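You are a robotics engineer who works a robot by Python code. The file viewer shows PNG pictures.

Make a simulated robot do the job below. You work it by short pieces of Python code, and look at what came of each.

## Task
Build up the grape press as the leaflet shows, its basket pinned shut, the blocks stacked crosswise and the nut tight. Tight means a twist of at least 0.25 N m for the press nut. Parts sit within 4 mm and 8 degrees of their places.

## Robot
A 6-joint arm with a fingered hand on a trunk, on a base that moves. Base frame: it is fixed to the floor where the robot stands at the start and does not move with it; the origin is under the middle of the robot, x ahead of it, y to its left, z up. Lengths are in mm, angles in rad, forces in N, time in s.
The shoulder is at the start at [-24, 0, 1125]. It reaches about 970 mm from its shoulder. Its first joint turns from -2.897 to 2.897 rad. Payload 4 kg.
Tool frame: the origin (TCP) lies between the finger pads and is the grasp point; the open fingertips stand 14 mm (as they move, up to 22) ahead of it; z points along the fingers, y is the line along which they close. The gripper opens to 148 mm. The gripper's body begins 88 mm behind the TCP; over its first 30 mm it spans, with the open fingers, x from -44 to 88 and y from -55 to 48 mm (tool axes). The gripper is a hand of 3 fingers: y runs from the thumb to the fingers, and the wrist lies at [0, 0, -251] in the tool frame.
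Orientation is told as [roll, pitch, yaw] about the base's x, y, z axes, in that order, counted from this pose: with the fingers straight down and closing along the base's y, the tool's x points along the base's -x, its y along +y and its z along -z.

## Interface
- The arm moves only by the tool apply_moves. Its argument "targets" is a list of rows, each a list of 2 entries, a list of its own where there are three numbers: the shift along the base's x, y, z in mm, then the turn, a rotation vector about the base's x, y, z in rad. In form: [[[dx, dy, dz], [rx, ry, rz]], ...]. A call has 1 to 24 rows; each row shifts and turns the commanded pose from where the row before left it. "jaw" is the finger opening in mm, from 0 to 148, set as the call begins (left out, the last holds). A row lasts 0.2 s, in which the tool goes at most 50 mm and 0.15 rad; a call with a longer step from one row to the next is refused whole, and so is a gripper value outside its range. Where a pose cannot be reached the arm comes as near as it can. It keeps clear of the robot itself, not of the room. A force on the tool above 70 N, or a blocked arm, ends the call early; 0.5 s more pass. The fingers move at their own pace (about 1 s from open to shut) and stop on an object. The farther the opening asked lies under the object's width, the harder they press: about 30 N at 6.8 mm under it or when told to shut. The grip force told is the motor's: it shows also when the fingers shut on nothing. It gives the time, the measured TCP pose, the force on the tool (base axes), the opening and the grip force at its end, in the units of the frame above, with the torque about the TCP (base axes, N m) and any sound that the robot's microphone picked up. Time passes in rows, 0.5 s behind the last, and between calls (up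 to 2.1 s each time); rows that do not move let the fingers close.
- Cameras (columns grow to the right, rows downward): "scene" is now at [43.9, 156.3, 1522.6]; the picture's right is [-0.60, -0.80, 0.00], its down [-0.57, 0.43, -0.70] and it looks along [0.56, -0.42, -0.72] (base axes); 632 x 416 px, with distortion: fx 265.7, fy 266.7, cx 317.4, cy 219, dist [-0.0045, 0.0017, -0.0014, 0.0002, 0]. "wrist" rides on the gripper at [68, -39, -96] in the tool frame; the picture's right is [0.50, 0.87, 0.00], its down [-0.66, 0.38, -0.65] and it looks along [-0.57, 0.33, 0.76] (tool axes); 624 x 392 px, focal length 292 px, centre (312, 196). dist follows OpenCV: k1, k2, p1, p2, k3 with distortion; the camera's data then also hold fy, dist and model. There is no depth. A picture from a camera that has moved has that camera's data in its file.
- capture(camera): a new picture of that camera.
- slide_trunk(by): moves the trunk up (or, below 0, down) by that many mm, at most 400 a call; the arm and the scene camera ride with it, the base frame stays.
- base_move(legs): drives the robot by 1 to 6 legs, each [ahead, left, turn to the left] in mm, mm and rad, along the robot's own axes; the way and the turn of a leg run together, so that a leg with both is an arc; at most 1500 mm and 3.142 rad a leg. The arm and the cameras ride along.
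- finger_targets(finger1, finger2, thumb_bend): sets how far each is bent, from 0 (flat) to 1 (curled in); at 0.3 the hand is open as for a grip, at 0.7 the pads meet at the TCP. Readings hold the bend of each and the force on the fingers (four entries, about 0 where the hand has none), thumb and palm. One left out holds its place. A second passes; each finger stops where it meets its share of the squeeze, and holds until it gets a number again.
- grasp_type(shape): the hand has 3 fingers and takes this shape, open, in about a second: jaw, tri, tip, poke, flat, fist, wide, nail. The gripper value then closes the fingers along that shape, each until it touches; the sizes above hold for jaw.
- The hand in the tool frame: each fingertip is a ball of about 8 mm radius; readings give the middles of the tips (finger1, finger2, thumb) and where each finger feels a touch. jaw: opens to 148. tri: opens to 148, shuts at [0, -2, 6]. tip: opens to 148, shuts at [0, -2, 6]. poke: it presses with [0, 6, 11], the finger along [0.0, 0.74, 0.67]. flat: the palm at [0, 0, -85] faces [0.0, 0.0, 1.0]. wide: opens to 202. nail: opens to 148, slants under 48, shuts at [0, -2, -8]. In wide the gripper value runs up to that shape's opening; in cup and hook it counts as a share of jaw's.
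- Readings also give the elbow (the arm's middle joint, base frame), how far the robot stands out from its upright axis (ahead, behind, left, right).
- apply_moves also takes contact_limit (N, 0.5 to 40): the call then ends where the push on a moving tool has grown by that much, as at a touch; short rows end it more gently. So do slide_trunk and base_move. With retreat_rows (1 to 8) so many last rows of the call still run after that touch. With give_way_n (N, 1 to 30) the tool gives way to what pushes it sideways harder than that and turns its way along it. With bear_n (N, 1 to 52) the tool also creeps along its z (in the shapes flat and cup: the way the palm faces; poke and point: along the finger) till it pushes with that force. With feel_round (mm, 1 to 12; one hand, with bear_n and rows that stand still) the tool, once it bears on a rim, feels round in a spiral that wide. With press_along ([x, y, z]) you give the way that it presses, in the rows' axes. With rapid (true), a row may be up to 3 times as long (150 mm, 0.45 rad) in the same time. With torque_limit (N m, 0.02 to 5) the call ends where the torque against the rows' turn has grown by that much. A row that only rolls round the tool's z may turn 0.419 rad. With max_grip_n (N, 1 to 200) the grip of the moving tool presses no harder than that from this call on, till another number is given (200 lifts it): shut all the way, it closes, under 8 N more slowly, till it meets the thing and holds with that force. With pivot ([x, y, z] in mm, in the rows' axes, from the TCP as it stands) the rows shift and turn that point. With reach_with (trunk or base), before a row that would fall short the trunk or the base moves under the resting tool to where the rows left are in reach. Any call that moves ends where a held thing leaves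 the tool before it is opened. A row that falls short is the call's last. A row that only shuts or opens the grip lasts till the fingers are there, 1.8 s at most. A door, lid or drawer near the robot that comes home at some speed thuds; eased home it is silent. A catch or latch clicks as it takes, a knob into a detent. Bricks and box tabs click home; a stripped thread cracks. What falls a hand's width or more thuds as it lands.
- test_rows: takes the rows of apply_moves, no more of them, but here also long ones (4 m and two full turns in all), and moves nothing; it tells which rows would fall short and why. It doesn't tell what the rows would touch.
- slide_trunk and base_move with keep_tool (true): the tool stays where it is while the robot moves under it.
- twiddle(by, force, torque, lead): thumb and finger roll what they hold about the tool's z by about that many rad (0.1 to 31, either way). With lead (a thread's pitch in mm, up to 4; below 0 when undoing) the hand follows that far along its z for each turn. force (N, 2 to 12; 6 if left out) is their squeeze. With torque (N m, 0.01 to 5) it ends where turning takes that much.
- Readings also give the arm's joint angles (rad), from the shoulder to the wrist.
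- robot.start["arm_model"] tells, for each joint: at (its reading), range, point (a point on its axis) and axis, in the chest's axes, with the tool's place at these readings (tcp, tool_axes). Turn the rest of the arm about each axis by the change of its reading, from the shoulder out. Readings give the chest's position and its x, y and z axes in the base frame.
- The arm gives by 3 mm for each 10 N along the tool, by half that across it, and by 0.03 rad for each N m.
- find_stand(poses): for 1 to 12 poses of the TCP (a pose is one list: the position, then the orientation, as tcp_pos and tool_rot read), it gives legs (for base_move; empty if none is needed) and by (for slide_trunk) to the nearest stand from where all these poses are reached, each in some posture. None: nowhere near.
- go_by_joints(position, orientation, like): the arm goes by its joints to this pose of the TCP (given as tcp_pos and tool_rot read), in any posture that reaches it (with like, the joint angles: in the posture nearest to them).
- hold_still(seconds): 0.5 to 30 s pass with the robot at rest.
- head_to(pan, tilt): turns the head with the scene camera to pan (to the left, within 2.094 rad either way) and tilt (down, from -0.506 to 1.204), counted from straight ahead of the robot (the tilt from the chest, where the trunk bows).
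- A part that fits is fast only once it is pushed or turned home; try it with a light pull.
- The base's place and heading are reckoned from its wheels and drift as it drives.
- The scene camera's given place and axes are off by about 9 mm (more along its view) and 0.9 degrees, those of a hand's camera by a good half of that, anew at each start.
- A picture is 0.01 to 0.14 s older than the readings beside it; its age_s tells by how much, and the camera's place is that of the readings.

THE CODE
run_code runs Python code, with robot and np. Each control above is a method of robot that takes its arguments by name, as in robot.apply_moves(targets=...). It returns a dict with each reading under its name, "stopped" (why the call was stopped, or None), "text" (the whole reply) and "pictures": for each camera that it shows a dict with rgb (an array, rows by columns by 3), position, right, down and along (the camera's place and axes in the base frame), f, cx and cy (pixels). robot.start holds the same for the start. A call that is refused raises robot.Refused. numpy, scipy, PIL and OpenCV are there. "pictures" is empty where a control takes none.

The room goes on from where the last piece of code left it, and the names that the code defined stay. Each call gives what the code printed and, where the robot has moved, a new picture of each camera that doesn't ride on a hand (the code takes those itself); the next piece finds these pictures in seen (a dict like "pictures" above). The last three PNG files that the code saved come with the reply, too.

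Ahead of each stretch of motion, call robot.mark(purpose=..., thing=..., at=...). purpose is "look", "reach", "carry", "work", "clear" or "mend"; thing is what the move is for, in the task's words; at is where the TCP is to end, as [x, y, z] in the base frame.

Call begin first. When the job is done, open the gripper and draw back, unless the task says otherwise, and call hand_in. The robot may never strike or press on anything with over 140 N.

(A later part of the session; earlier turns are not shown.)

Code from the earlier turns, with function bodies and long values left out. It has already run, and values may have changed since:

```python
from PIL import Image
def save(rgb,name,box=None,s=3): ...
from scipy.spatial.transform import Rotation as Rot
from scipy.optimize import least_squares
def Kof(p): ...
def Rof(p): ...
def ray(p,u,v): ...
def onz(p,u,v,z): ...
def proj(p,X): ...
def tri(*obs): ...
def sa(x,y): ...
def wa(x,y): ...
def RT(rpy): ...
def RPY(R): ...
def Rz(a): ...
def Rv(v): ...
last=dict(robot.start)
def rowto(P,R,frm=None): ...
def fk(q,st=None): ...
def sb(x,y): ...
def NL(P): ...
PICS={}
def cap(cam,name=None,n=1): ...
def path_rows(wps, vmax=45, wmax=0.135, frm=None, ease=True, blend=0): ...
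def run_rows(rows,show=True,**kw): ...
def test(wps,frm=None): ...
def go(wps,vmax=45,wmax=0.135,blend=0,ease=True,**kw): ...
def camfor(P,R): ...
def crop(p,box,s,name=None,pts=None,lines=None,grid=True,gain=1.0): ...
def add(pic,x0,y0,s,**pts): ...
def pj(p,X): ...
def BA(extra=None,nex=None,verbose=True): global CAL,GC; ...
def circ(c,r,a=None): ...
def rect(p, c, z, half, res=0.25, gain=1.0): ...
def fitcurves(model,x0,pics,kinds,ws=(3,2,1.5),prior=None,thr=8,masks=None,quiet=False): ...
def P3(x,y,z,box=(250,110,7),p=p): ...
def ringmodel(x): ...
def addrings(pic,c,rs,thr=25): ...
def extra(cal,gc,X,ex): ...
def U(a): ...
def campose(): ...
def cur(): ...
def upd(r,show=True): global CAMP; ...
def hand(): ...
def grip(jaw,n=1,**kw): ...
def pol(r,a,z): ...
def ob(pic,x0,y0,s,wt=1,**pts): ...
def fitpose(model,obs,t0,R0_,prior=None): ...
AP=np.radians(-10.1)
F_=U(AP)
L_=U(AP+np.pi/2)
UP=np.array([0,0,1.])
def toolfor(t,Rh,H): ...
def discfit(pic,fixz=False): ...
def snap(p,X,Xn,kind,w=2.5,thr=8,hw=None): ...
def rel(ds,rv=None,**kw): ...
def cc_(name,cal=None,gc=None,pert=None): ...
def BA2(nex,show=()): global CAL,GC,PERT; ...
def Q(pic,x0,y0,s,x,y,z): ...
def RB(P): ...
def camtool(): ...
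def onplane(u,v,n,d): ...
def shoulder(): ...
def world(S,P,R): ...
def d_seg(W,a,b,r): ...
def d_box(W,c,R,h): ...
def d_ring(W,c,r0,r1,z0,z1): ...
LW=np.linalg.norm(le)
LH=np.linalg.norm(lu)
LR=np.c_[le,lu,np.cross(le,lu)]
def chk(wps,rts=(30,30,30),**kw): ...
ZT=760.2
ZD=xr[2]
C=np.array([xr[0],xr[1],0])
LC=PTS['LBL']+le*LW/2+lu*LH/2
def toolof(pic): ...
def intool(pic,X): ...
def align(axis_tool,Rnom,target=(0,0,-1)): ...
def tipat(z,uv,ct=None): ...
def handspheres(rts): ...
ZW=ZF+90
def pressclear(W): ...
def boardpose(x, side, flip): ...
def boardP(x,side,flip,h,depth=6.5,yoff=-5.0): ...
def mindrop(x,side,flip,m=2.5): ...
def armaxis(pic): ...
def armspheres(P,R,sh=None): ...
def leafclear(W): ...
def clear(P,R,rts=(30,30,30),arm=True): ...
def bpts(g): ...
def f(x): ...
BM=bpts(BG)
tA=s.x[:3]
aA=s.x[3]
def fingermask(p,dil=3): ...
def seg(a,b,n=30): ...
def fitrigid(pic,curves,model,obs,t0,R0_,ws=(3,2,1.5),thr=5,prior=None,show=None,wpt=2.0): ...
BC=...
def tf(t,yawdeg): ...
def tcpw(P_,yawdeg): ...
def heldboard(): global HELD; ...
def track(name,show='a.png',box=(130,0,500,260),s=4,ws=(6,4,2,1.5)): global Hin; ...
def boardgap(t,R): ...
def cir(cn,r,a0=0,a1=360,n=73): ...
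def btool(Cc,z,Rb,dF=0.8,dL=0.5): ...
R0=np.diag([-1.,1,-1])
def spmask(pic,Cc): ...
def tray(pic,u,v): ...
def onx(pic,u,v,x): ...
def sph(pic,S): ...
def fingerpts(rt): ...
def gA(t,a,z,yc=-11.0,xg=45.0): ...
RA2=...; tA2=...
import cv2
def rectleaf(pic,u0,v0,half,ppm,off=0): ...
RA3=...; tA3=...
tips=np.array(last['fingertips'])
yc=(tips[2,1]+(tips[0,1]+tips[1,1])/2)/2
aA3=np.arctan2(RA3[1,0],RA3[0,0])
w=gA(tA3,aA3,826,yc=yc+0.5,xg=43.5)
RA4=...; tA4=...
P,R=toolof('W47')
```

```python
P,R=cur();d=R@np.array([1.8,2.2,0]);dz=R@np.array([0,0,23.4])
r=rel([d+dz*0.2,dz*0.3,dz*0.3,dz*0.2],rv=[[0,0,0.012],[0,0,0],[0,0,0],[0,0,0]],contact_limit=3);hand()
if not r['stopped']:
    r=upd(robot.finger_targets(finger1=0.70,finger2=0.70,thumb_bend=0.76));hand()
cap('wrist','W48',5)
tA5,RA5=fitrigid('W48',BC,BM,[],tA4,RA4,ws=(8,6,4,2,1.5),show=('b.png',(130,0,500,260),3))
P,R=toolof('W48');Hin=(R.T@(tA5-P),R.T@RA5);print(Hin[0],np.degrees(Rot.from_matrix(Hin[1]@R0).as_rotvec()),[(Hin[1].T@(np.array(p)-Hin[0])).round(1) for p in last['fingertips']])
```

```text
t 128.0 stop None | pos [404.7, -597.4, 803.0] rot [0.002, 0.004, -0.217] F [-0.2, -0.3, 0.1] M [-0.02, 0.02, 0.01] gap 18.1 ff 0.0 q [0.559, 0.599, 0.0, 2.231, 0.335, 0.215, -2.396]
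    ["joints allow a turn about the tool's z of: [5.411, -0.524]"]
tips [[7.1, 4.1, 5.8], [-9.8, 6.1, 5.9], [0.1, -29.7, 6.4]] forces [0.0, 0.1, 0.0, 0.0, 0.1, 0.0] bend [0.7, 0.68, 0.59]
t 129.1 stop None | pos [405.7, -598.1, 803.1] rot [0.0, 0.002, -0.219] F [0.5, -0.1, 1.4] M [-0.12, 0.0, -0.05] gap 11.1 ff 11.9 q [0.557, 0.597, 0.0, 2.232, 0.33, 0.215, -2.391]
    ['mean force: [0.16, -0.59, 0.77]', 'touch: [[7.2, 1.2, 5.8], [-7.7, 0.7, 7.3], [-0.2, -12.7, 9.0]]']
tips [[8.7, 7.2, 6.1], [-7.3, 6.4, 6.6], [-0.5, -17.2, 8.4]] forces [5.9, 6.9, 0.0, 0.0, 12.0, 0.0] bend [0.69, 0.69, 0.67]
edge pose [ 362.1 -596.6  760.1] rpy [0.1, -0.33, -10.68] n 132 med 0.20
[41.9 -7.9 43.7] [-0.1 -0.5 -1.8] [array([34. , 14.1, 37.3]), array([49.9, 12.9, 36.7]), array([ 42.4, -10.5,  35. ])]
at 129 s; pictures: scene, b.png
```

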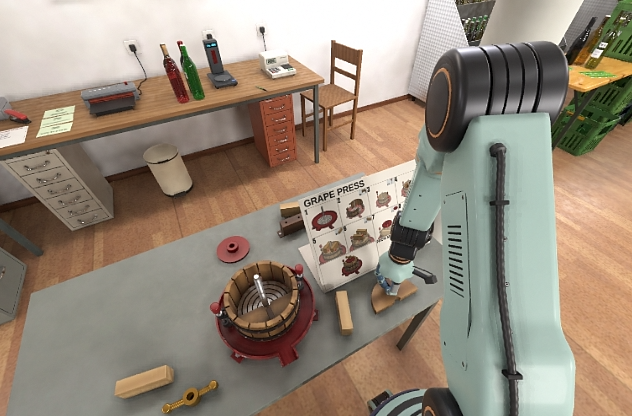

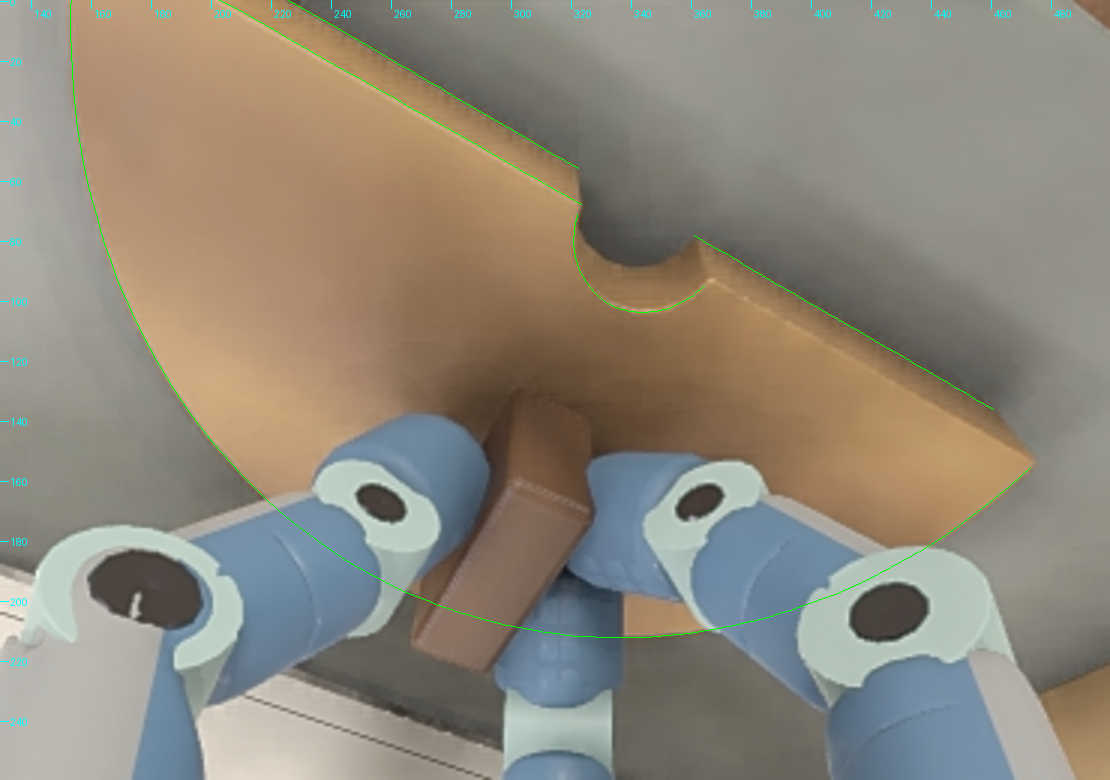

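```python
heldboard();rts=(11,10,17);Rk=Rz(AP)
P,R=cur();Rt=toolfor(C,Rk,Hin)[1]
wps=[(P+[0,3,60],R),(np.array([420,-540,960.]),Rt),(np.array([520,-385,1048.]),Rt),(toolfor(C+10*F_+1003*UP,Rk,Hin)[0],Rt),toolfor(C+12*F_+930*UP,Rk,Hin)]
chk(wps,rts,blend=14);print(test(wps))
robot.mark(purpose='carry',thing='second half board',at=[float(x) for x in toolfor(C+845*UP,Rk,Hin)[0]])
r=go(wps,vmax=38,blend=14);hand()
t_,R_=track('W49',s=2,box=(0,0,624,392),ws=(12,8,6,4,2,1.5))
```

```text
{'leaf': 45, 'spindle': 9, 'basket': 29, 'pins': 27, 'table': 14, 'reach': 366} max reach 533
every row is in reach
t 133.1 stop None | pos [626.5, -287.3, 971.1] rot [-0.004, 0.005, -0.209] F [0.3, 0.6, -0.8] M [-0.02, 0.0, 0.0] gap 10.7 ff 12.6 q [-0.288, 0.419, 0.0, 1.758, -0.051, 0.843, -1.203]
    ['touch: [[8.2, -0.9, 6.5], [-5.4, 0.4, 6.9], [-0.3, -14.7, 9.4]]', "joints allow a turn about the tool's z of: [4.189, -1.745]"]
tips [[8.4, 3.6, 5.8], [-6.2, 5.5, 5.9], [-0.4, -20.4, 10.2]] forces [5.8, 6.9, 0.0, 0.0, 11.7, 0.0] bend [0.69, 0.7, 0.67]
edge pose [ 584.2 -286.1  927.2] rpy [5.52, -4.33, -8.86] n 97 med 0.28
in hand [42.6 -7.5 45.5] change [0.7 0.5 1.8] [-5.8 -3.9 -1.5]
at 133 s; pictures: scene, a.png
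```

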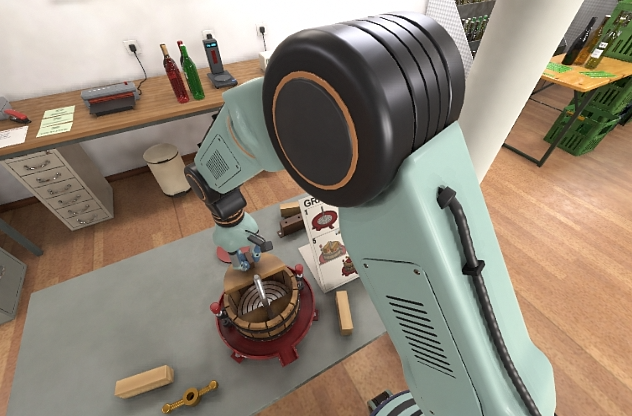

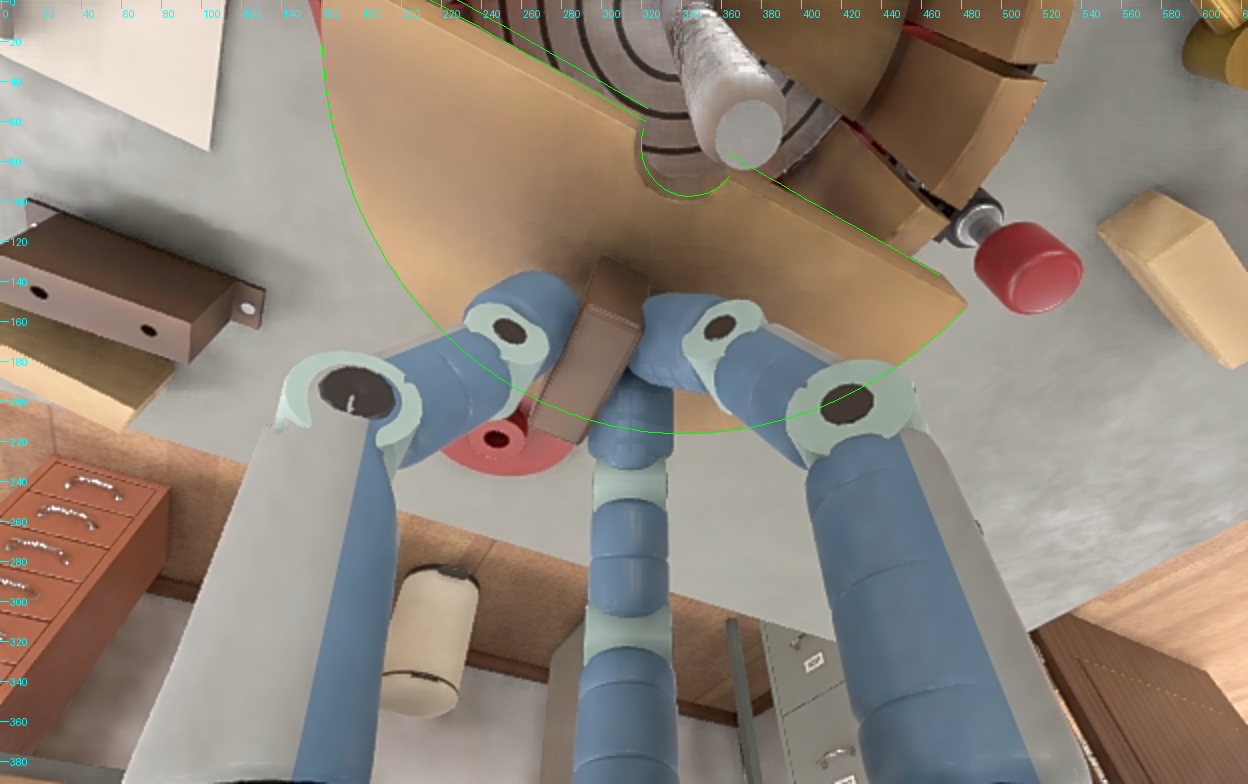

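```python
print(BM);crop(PICS['W49'],(250,30,500,230),5,'a.png',gain=1.2)
```

```text
{'cL': array([ 0.5, 76.2, 18. ]), 'cL0': array([ 0.5, 76.2,  0. ]), 'cR': array([  0.5, -76.2,  18. ]), 'cR0': array([  0.5, -76.2,   0. ]), 'nL': array([ 0.5, 10.6, 18. ]), 'nR': array([  0.5, -10.6,  18. ]), 'bNL': array([28.2,  6. , 18. ]), 'bFL': array([62.8,  6. , 18. ]), 'bNR': array([28.2, -6. , 18. ]), 'bFR': array([62.8, -6. , 18. ]), 'tNL': array([28.2,  6. , 44.8]), 'tNR': array([28.2, -6. , 44.8]), 'tFL': array([62.8,  6. , 44.8]), 'tFR': array([62.8, -6. , 44.8]), 'nL0': array([ 0.5, 10.6,  0. ]), 'nR0': array([  0.5, -10.6,   0. ])}
at 133 s; pictures: a.png
```

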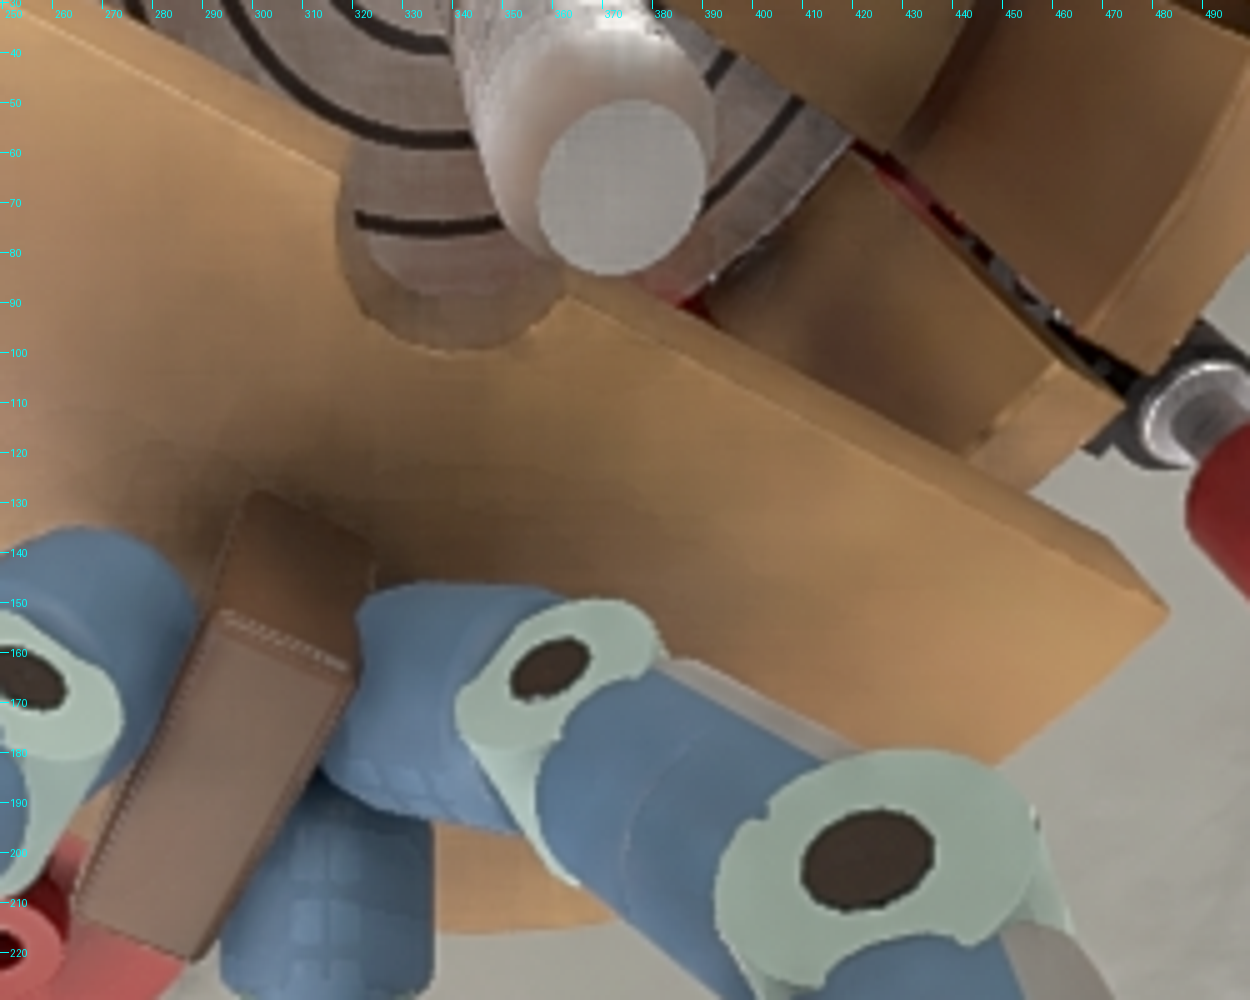

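```python
o=ob('W49',250,30,5,cL=(1171,610),cL0=(1106,534),nR=(338,177),nL=(568,297),tNR=(220,607),tNL=(358,673),tFR=(70,916),tFL=(200,965),bNR=(252,485))
t_,R_=fitrigid('W49',[],BM,o,t_,R_,ws=(1,))
t_,R_=fitrigid('W49',BC,BM,o,t_,R_,ws=(2,1.5),wpt=1,show=('a.png',(130,0,500,260),3))
P,R=toolof('W49');Hin=(R.T@(t_-P),R.T@R_);print(Hin[0],np.degrees(Rot.from_matrix(Hin[1]@R0).as_rotvec()),[(Hin[1].T@(np.array(p)-Hin[0])).round(1) for p in last['fingertips']])
xs_=fitcurves(lambda x:[circ([x[0],x[1],970],x[2])],[*Q('W49',250,30,5,622,188,970)[:2],5.45],['W49'],['edge'],ws=(3,2,1.5),thr=5)
for nm,(x_,y_,z_) in dict(seamin=(1070,345,ZW),seamout=(1137,388,ZW),Bcorner=(893,153,834.5)).items():
    p=Q('W49',250,30,5,x_,y_,z_)-np.r_[xs_[:2],0];print(nm,p@F_,p@L_)
```

```text
edge pose [ 585.8 -287.2  927. ] rpy [6.37, -3.37, -6.95] n 18 med 0.50
edge pose [ 585.7 -286.8  926.7] rpy [6.58, -2.71, -6.95] n 158 med 0.17
[41.  -7.8 45.9] [-6.8 -2.7 -5.1] [array([35.5, 12.9, 37. ]), array([50.2, 13.5, 36.1]), array([ 41.9, -12.1,  35.2])]
fit [571.87, -284.17, 5.54] n 121 med 0.10
seamin 0.6375579819211402 79.87993049526027
seamout 0.6655077046575183 91.2094790866356
Bcorner -1.6012151814254145 76.01097032170745
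at 133 s; pictures: a.png
```

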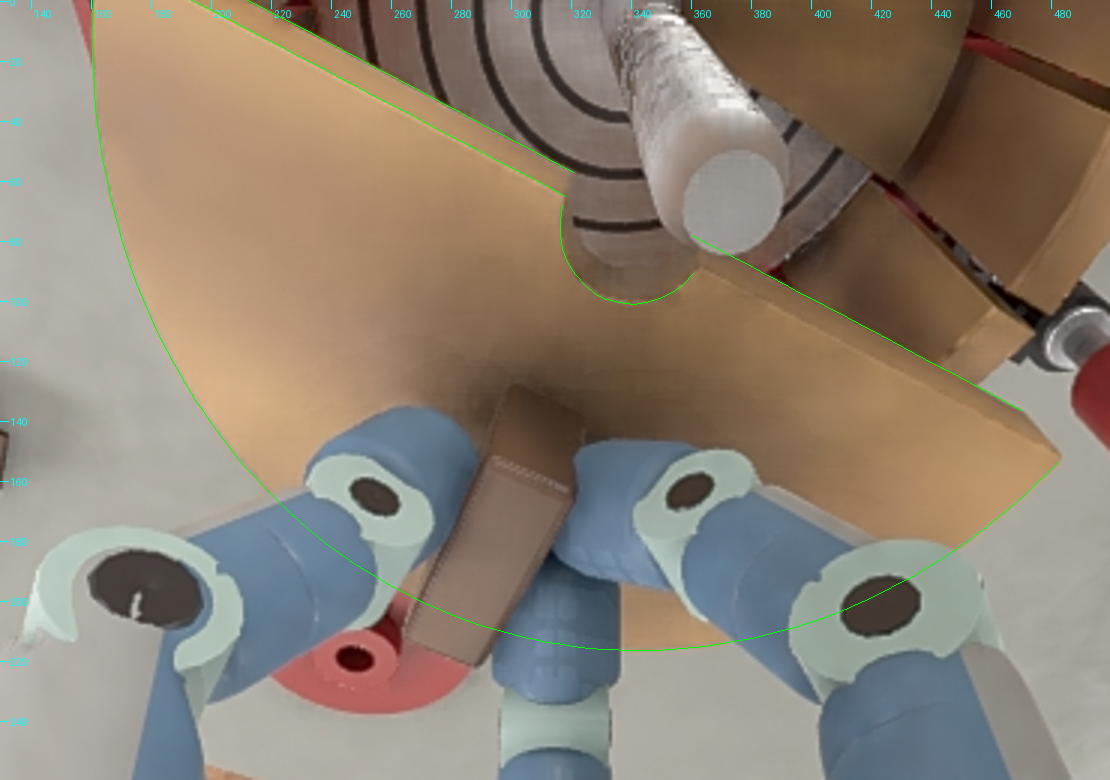

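```python
Cp=np.r_[xs_[:2],0];C=np.array([571.8,-284.3,0]);CB=C+1.7*F_
HELD=None;rts=(9.1,8.3,20.4)
for pit in (0,1,2,3):
  for rol in (0,2,4):
    Rb=Rz(AP-0.006)@Rot.from_euler('xy',np.radians([rol,-pit])).as_matrix();best=None
    for z in np.arange(865,825,-1.):
        P,R=btool(C,z,Rb,dF=1.0,dL=0);c=clear(P,R,rts,arm=False)
        if c['spindle']<2.5 or c['basket']<2.0: break
        best=(float(z),round(float(P[2]),1),round(float(c['spindle']),1),round(float(c['basket']),1),np.degrees(RPY(R)).round(1))
    print(pit,rol,best)
```

```text
0 0 (852.0, 894.9, 15.6, 2.5, array([ -6.9,   2.4, -15.7]))
0 2 (850.0, 893.2, 13.2, 2.2, array([ -5. ,   2.6, -15.6]))
0 4 (849.0, 892.4, 12.2, 2.3, array([ -3. ,   2.8, -15.5]))
1 0 (850.0, 893.6, 13.2, 2.7, array([ -6.9,   1.4, -15.7]))
1 2 (848.0, 891.9, 10.7, 2.1, array([ -4.9,   1.6, -15.6]))
1 4 (847.0, 891.2, 9.7, 2.3, array([ -2.9,   1.8, -15.5]))
2 0 (848.0, 892.4, 10.8, 2.7, array([ -6.8,   0.4, -15.7]))
2 2 (846.0, 890.7, 8.2, 2.2, array([ -4.8,   0.6, -15.6]))
2 4 (845.0, 889.9, 7.3, 2.4, array([ -2.8,   0.8, -15.5]))
3 0 (846.0, 891.1, 8.4, 2.7, array([ -6.7,  -0.6, -15.7]))
3 2 (844.0, 889.4, 6.0, 2.3, array([ -4.7,  -0.4, -15.6]))
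3 4 (842.0, 887.7, 4.1, 2.0, array([ -2.7,  -0.2, -15.5]))
at 133 s; pictures: none, as the robot has not moved
```

```python
Rb=Rz(AP-0.006)@Rot.from_euler('xy',np.radians([1,-2])).as_matrix()
wps=[btool(Cp,921,Rb,3.0,0),btool(Cp,910,Rb,1.2,0),btool(Cp,849,Rb,1.2,0)]
r=go(wps,vmax=7,wmax=0.04,blend=6,contact_limit=2.0);hand()
cap('wrist','W50',5);P,R=toolof('W50')
xs_=fitcurves(lambda x:[circ([x[0],x[1],x[2]],5.45)],[Cp[0],Cp[1],970],['W50'],['edge'],ws=(10,6,3,2,1.5),thr=5)
tb=P+R@Hin[0];Rb_=R@Hin[1];print('notch mid rel spindle',((tb+Rb_@[0,0,9]-np.r_[xs_[:2],0])@np.c_[F_,L_,UP]).round(1),np.degrees(Rot.from_matrix(Rb_).as_euler('xyz')))
c=cc_('W50');crop(PICS['W50'],(0,0,624,392),2,'a.png',lines=[pj(c,k@Rb_.T+tb) for k in BC]+[pj(c,circ(xs_,5.45))],gain=1.2)
```

```text
t 137.2 stop None | pos [615.7, -283.3, 893.7] rot [-0.1, 0.012, -0.273] F [0.1, 1.0, -0.6] M [0.02, -0.07, 0.01] gap 10.7 ff 12.3 q [-0.335, 0.56, 0.0, 1.791, -0.195, 0.728, -0.976]
    ['touch: [[8.0, -1.1, 8.2], [-5.7, -0.6, 8.6], [0.4, -14.4, 10.1]]', "joints allow a turn about the tool's z of: [3.84, -1.92]"]
tips [[8.4, 3.6, 5.8], [-6.2, 5.5, 5.9], [-0.4, -20.4, 10.2]] forces [5.9, 6.9, 0.0, 0.0, 11.7, 0.0] bend [0.69, 0.7, 0.67]
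fit [571.35, -284.75, 970.44] n 97 med 0.19
notch mid rel spindle [  1.3   0.2 858. ] [  1.1  -2.  -10.4]
at 137 s; pictures: scene, a.png
```

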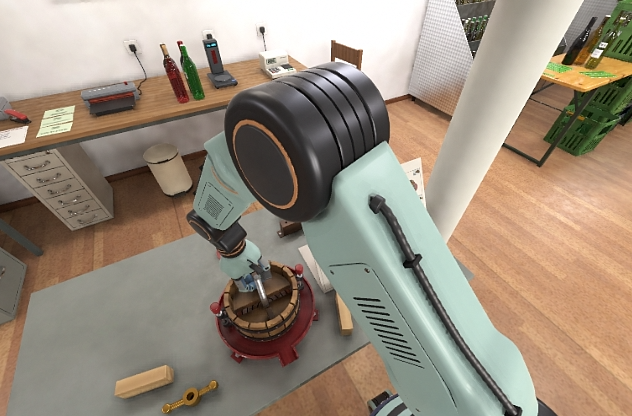

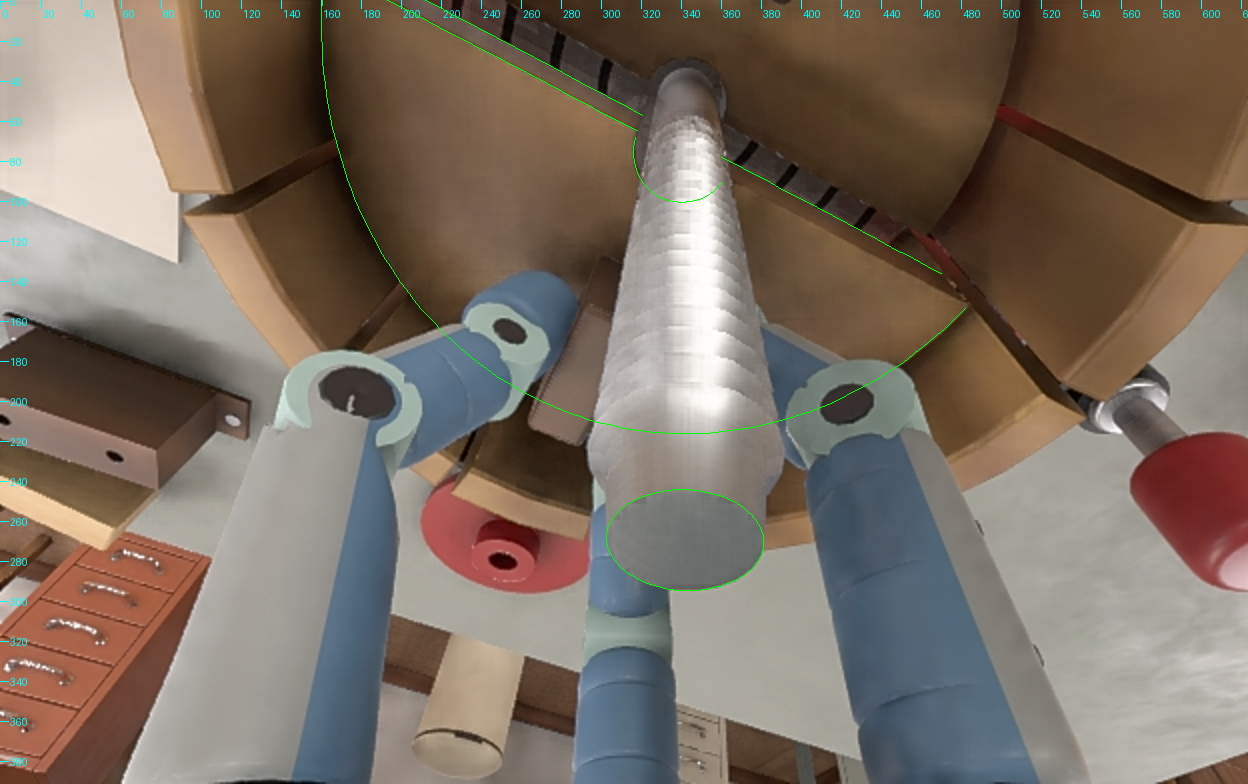

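```python
robot.mark(purpose='clear',thing='second half board',at=[float(x) for x in cur()[0]+[0,0,110]])
r=upd(robot.finger_targets(finger1=0.685,finger2=0.69,thumb_bend=0.595));hand()
cap('wrist','W51',5)
xs_=fitcurves(lambda x:[circ([x[0],x[1],x[2]],5.45)],xs_,['W51'],['edge'],ws=(8,5,3,2,1.5),thr=5);Cp=np.r_[xs_[:2],0]
tA6,RA6=fitrigid('W51',BC,BM,[],Cp+ZD*UP+1.3*F_,Rz(AP),ws=(6,4,2,1.5),prior=lambda x:np.r_[(x[2]-ZD)*3,x[3:5]*2],show=('a.png',(180,0,520,200),4))
print(((tA6-Cp)@np.c_[F_,L_,UP]).round(1))
```

```text
t 138.5 stop None | pos [615.7, -283.3, 893.3] rot [-0.1, 0.012, -0.273] F [-0.2, 0.2, -0.3] M [0.01, 0.0, -0.01] gap 22.3 ff 0.1 q [-0.335, 0.562, 0.0, 1.791, -0.195, 0.726, -0.976]
    ['mean force: [-0.26, 0.06, -0.02]']
tips [[10.5, 5.5, 6.3], [-8.4, 4.1, 4.7], [0.3, -29.6, 7.2]] forces [0.0, 0.0, 0.0, 0.0, 0.0, 0.0] bend [0.68, 0.7, 0.59]
fit [571.27, -284.76, 970.56] n 109 med 0.10
edge pose [ 573.8 -283.   813. ] rpy [-0.0, 0.0, -12.22] n 97 med 0.20
[  2.2   2.2 813. ]
at 138 s; pictures: scene, a.png
```

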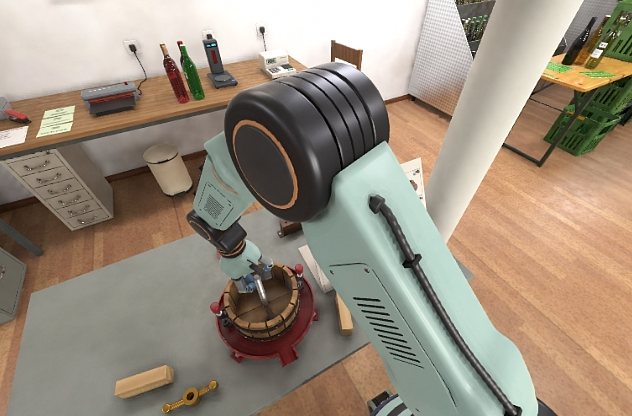

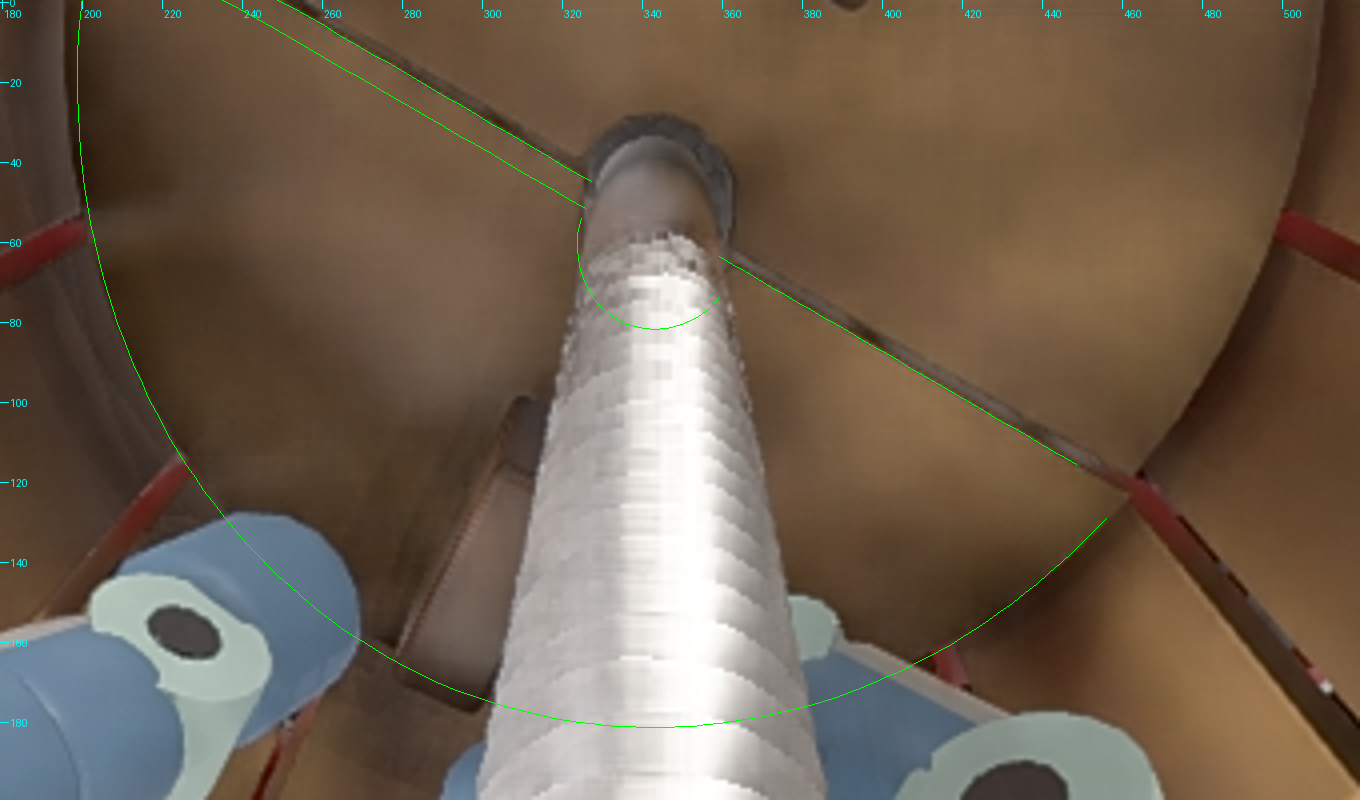

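```python
BT=[c for c in BC if c[:,2].min()>10];print([(c[0],c[-1]) for c in BC])
pr=lambda x:np.r_[(x[2]-ZD)*0.5,x[3:5]*2]
tA6,RA6=fitrigid('W51',BT,BM,[],Cp+ZD*UP+0.3*F_+1*L_,Rz(AP-0.02),ws=(2.5,2,1.5),prior=pr,show=('a.png',(180,0,520,200),4))
print(((tA6-Cp)@np.c_[F_,L_,UP]).round(1))
tB6,RB6=fitrigid('W51',BT,BM,[],Cp+ZD*UP-1.8*F_-1.3*L_,Rz(AP+np.pi-0.02),ws=(2.5,2,1.5),prior=pr,show=('b.png',(180,0,520,200),4))
print(((tB6-Cp)@np.c_[F_,L_,UP]).round(1))
crop(PICS['W46'],(390,80,570,220),6,'c.png',gain=1.2)
```

```text
[(array([  1.6, -76.2,  18. ]), array([ 1.6, 76.2, 18. ])), (array([  0.5, -76.2,  18. ]), array([  0.5, -10.6,  18. ])), (array([  0.5, -76.2,   0. ]), array([  0.5, -10.6,   0. ])), (array([ 0.5, 76.2,  0. ]), array([ 0.5, 10.6,  0. ])), (array([  1.8, -10.5,  18. ]), array([ 1.8, 10.5, 18. ]))]
edge pose [ 570.2 -283.4  816. ] rpy [0.0, 0.0, -14.72] n 77 med 0.24
[ -1.3   1.1 816. ]
edge pose [ 569.3 -285.6  816.9] rpy [-0.0, 0.0, 168.78] n 69 med 0.22
[ -1.8  -1.2 816.9]
at 138 s; pictures: a.png, b.png, c.png
```

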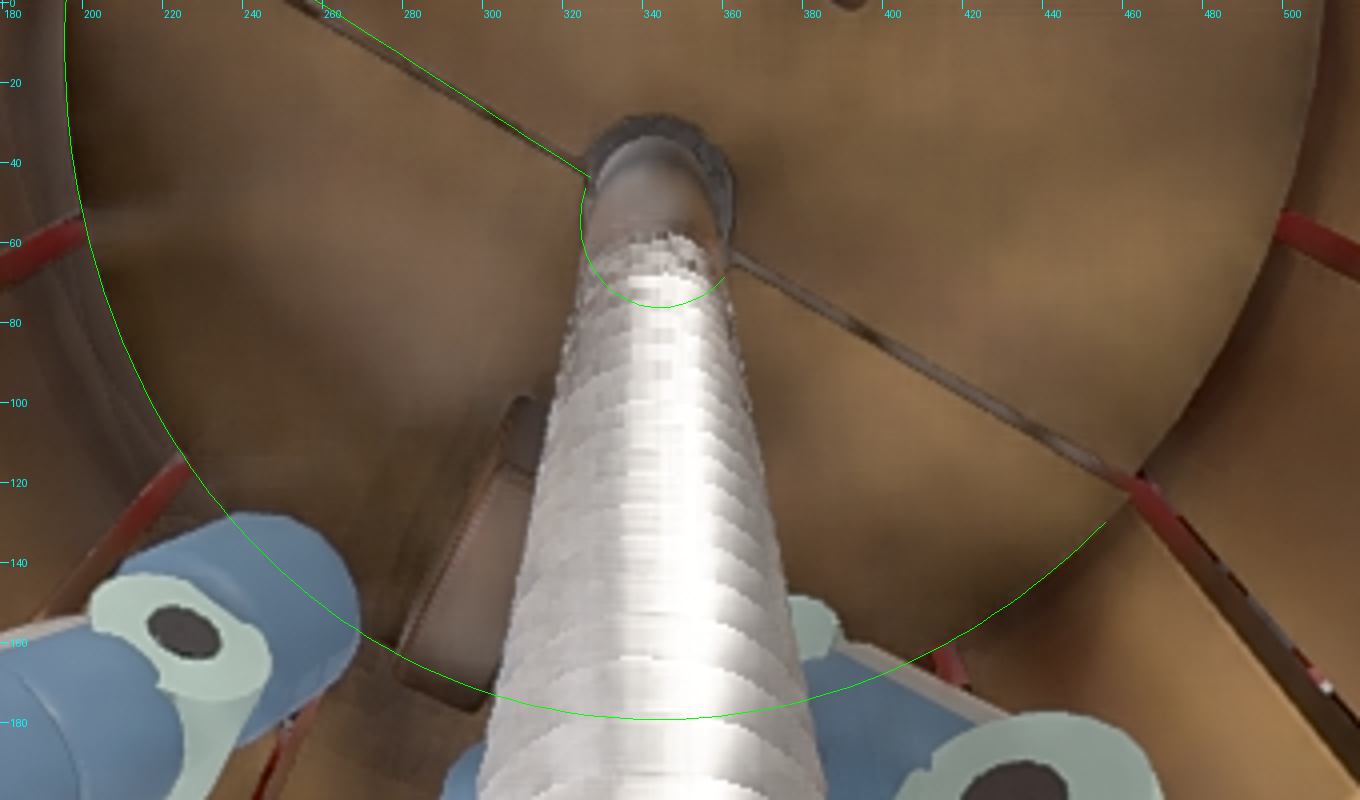

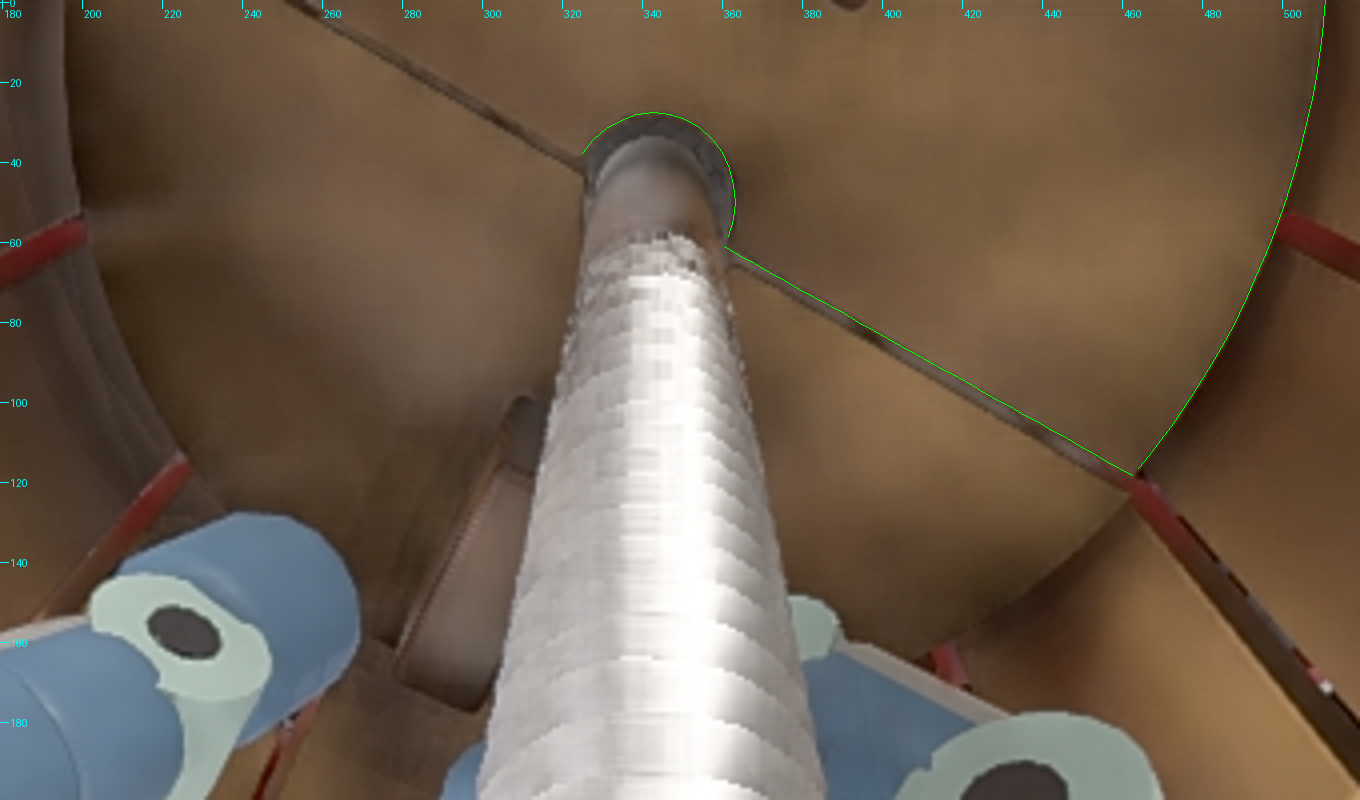

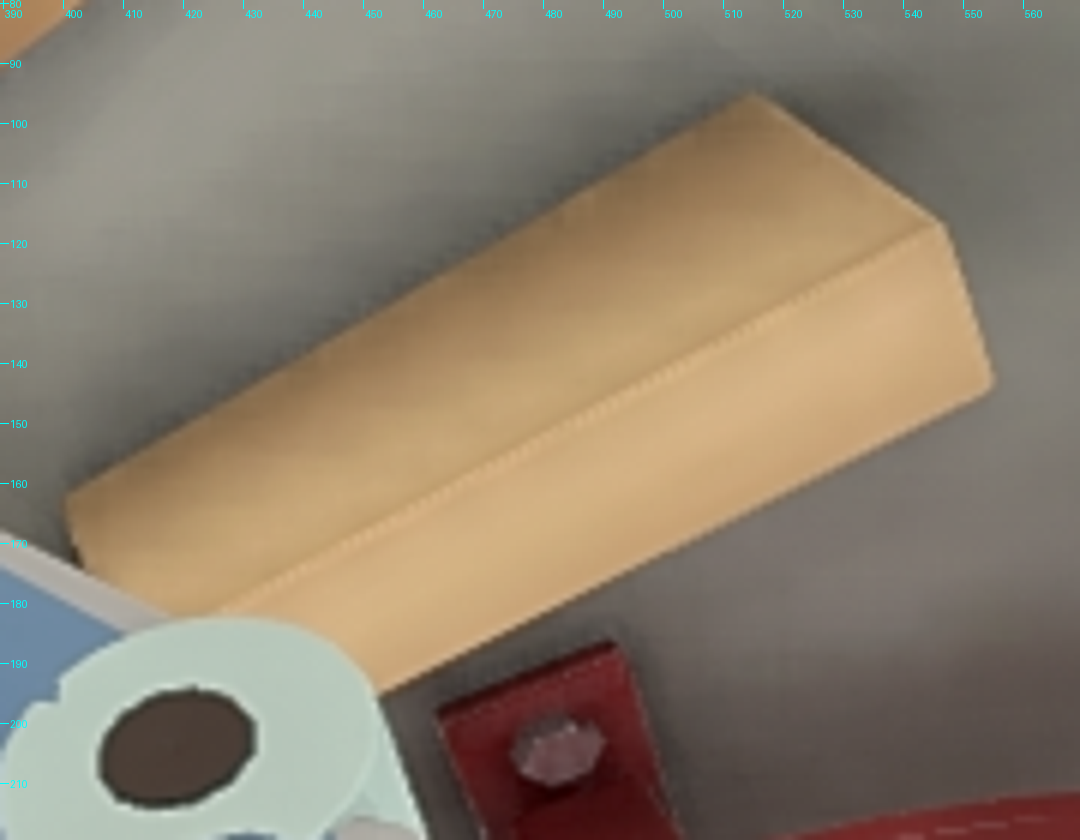

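```python
KD=np.array([110,28,43.5])
def kedges(D,t,R,cam,inner=True):
    out=[];h=np.array([D[0]/2,D[1]/2,D[2]/2]);cc=R.T@(np.array(cam)-t)-[0,0,h[2]]
    for ax in range(3):
        o=[i for i in range(3) if i!=ax]
        for s0 in(-1,1):
            for s1 in(-1,1):
                v0=cc[o[0]]*s0>h[o[0]];v1=cc[o[1]]*s1>h[o[1]]
                if (v0!=v1) or (v0 and v1 and inner): out.append((ax,o,s0,s1,v0 and v1))
    return out
def kpts(D,e):
    ax,o,s0,s1,inn=e;h=np.array(D)/2;n=max(8,int(KD[ax]/3));X=np.zeros((n,3));X[:,ax]=np.linspace(-1,1,n)*(h[ax]-2.5);X[:,o[0]]=s0*h[o[0]];X[:,o[1]]=s1*h[o[1]];X[:,2]+=h[2];return X
def kcorner(D,k): return np.array([D[0]/2*(1 if k[0]=='p' else -1),D[1]/2*(1 if k[1]=='p' else -1),D[2]*(k[2]=='t')])
def spindlemask(p,Cc=None):
    Cc=C if Cc is None else Cc;m=np.zeros(p['rgb'].shape[:2],np.uint8)
    X=np.vstack([circ(np.r_[Cc[:2],z],9.5) for z in (830,970)])
    if ((X-p['position'])@p['along']).min()>5:
        q=pj(p,X)
        if abs(q).max()<1e4: cv2.fillConvexPoly(m,cv2.convexHull(q.astype(np.int32)),1)
    return m>0
def kfit(pics,t0,Ri,ws=(5,3,2,1.5),flat=None,dims=False,show=None,obs=(),thr=5,inner=True,sp=True,quiet=False):
    pics=[pics] if isinstance(pics,str) else pics;ps=[cc_(k) for k in pics]
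    fm=[((fingermask(p) if 'dist' not in p else np.zeros(p['rgb'].shape[:2],bool))|(spindlemask(p) if sp else False)) for p in ps]
    x=np.r_[t0,0,0,0.,KD]
    for w_ in ws:
        R=Rv(x[3:6]/1000)@Ri;D=[]
        for p,m in zip(ps,fm):
            for e in kedges(x[6:],x[:3],R,p['position'],inner):
                if w_<=0: continue
                o=snap(p,kpts(x[6:],e)@R.T+x[:3],None,'e',w_,thr)
                if len(o): o=o[~m[o[:,2].round().astype(int).clip(0,m.shape[0]-1),o[:,1].round().astype(int).clip(0,m.shape[1]-1)]]
                if len(o): D.append((p,e,o))
        def f(x):
            R=Rv(x[3:6]/1000)@Ri
            r=[((pj(p,kpts(x[6:],e)[o[:,0].astype(int)]@R.T+x[:3])-o[:,1:3])*o[:,3:5]).sum(1)*(0.4 if e[4] else 1) for p,e,o in D]+[(pj(cc_(o[0]),R@kcorner(x[6:],o[1])+x[:3])[0]-o[2:4])*o[4] for o in obs]
            r.append((x[6:]-KD)*(0.2 if dims else 30))
            if flat is not None: r.append(np.r_[(x[2]-flat)*(3 if dims else 0.7),R[:2,2]*2000])
            return np.concatenate(r)
        n_=len(f(x));npri=3+(3 if flat is not None else 0)
        def g(x):
            r=f(x);a=r[:n_-npri];sc=0.6 if w_>0 else 50
            return np.r_[np.sign(a)*sc*np.sqrt(np.log1p((a/sc)**2)),r[n_-npri:]]
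        s=least_squares(g,x);x=s.x
    R=Rv(x[3:6]/1000)@Ri
    if not quiet: print('block',x[:3],'rpy',np.round(np.degrees(Rot.from_matrix(R).as_euler('xyz')),2).tolist(),x[6:] if dims else '','n',len(s.fun),'med %.2f'%np.median(abs(s.fun)))
    if show: p=ps[0];crop(p,show[1],show[2],show[0],lines=[pj(p,kpts(x[6:],e)@R.T+x[:3]) for e in kedges(x[6:],x[:3],R,p['position'])],gain=1.2)
    return x[:3],R
tb2,Rb2=kfit('W46',[435,-448,ZT],Rz(np.radians(-34)),ws=(8,5,3,2,1.5),flat=ZT+0.8,dims=True,show=('a.png',(390,80,570,220),5),sp=False)
tb2s,Rb2s=kfit('S30',[435,-448,ZT],Rz(np.radians(-34)),ws=(3,2,1.5),flat=ZT,dims=True,show=('b.png',(310,275,380,345),8),sp=False)
tb1,Rb1=kfit('S30',[608,38,ZT],Rz(np.radians(70)),ws=(4,3,2,1.5),flat=ZT,dims=True,show=('c.png',(100,345,230,416),7),sp=False)
```

```text
block [ 435.4 -446.6  761. ] rpy [0.0, -0.0, -33.51] [109.5  29.8  42.6] n 130 med 0.11
block [ 433.1 -449.5  760.2] rpy [-0.0, 0.0, -33.93] [111.1  26.1  40.9] n 175 med 0.35
block [607.6  38.5 760.2] rpy [-0.0, 0.0, 69.76] [109.5  29.1  42.4] n 178 med 0.11
at 138 s; pictures: a.png, b.png, c.png
```

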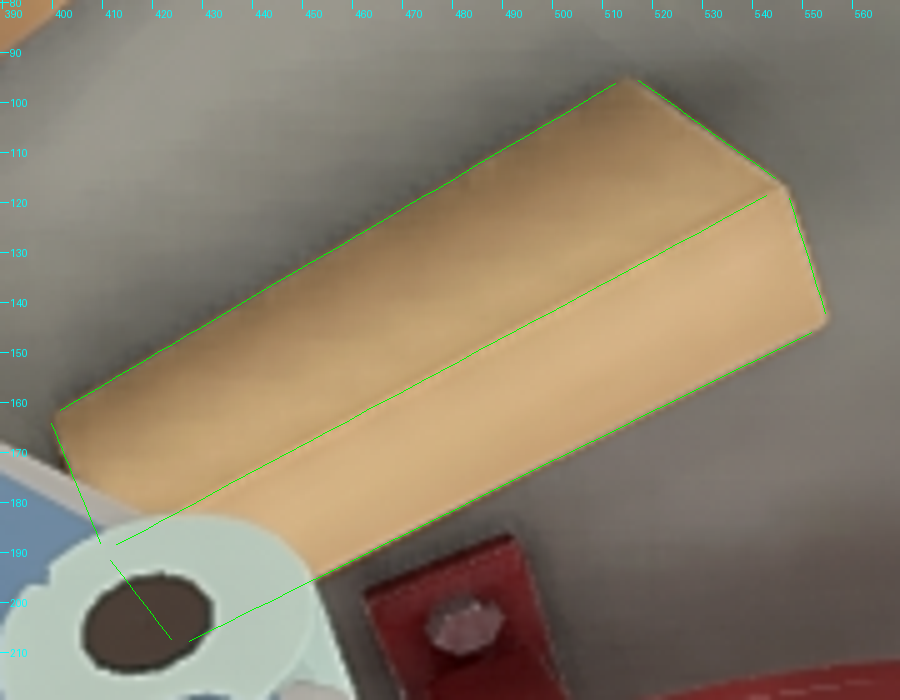

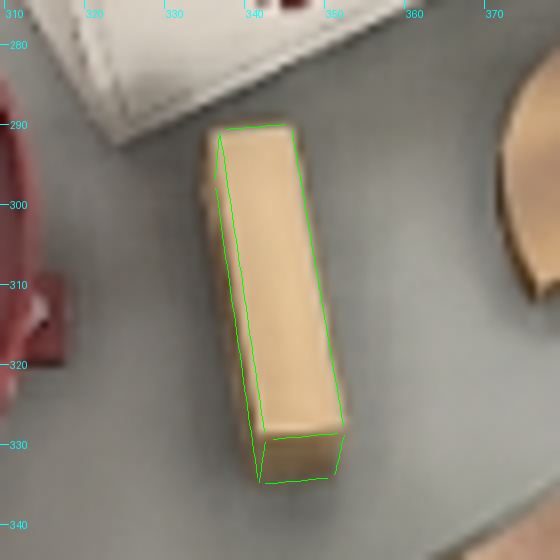

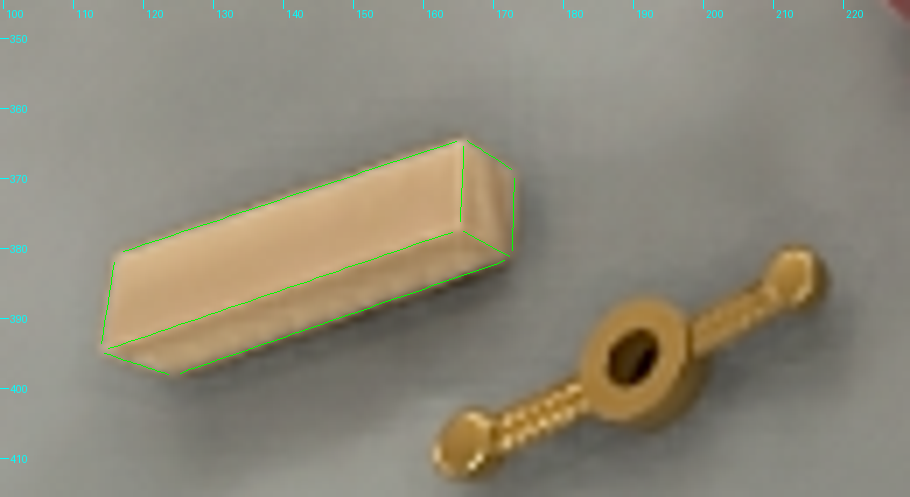

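```python
AM=robot.start['arm_model'];print(AM)
KD=np.array([110,30,43.])
for roll in (0,3,6,9,12):
  for rt in ((30.7,30.7,30.7),):
    r3=rt[2];rf=rt[0]
    # right block: thumb toward -L ; tilt top of hand toward +L
    R=Rv(F_*np.radians(-roll))@RT([0,0,AP])
    out=[]
    for op in (0,3):
      for z in np.arange(915,880,-0.5):
        th=C-(39+15+8)*L_+z*UP;P=th-R@np.array([0,-r3,6])
        c=clear(P,R,(rf+op,rf+op,r3+op),arm=False)
        if c['spindle']<1.5 or c['basket']<0.5: break
        b=(float(z),round(float(P[2]),1),round(float(c['spindle']),1),round(float(c['basket']),1))
      out.append(b)
    print(roll,np.degrees(RPY(R)).round(1),out)
```

```text
{'at': [0.917, -0.1035, 0.0, 2.01638, 0.11537, 1.15, -2.5309], 'range': [[-2.86234, 2.86234], [-1.46608, 2.05949], [0.0, 0.0], [0.03491, 2.56563], [-2.86234, 2.86234], [-2.00713, 2.00713], [-3.00197, 3.00197]], 'point': [[30.0, 0.0, -167.5], [30.0, 0.0, 0.0], [22.9, 9.2, 111.7], [29.5, 0.7, 376.3], [100.6, -92.2, 375.0], [235.3, -267.9, 296.2], [244.5, -267.9, 226.8]], 'axis': [[0.0, 0.0, -1.0], [0.7938, 0.6082, 0.0], [0.0, 0.0, 0.0], [0.7938, 0.6082, 0.0], [0.5729, -0.7478, -0.3355], [0.812, 0.5735, 0.1085], [0.1325, -0.0001, -0.9912]], 'slides': [False, False, False, False, False, False, False], 'tcp': [268.5, -267.9, 47.7], 'tool_axes': [[-0.9912, 0.0, -0.1325], [0.0, 1.0, -0.0001], [0.1325, -0.0001, -0.9912]]}
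0 [  0.    0.  -10.1] [(891.5, 897.5, 11.5, 0.7), (895.0, 901.0, 15.0, 0.5)]
3 [ -3.   -0.  -10.1] [(889.5, 893.9, 6.6, 0.7), (893.5, 897.9, 10.5, 0.6)]
6 [ -6.    0.  -10.1] [(887.5, 890.3, 1.7, 0.6), (892.0, 894.8, 6.2, 0.6)]
9 [ -9.    0.  -10.1] [(890.5, 891.6, 1.8, 2.8), (890.5, 891.6, 1.8, 0.6)]
12 [-12.    0.  -10.1] [(892.0, 891.5, 1.6, 4.3), (892.0, 891.5, 1.6, 2.1)]
at 138 s; pictures: none, as the robot has not moved
```

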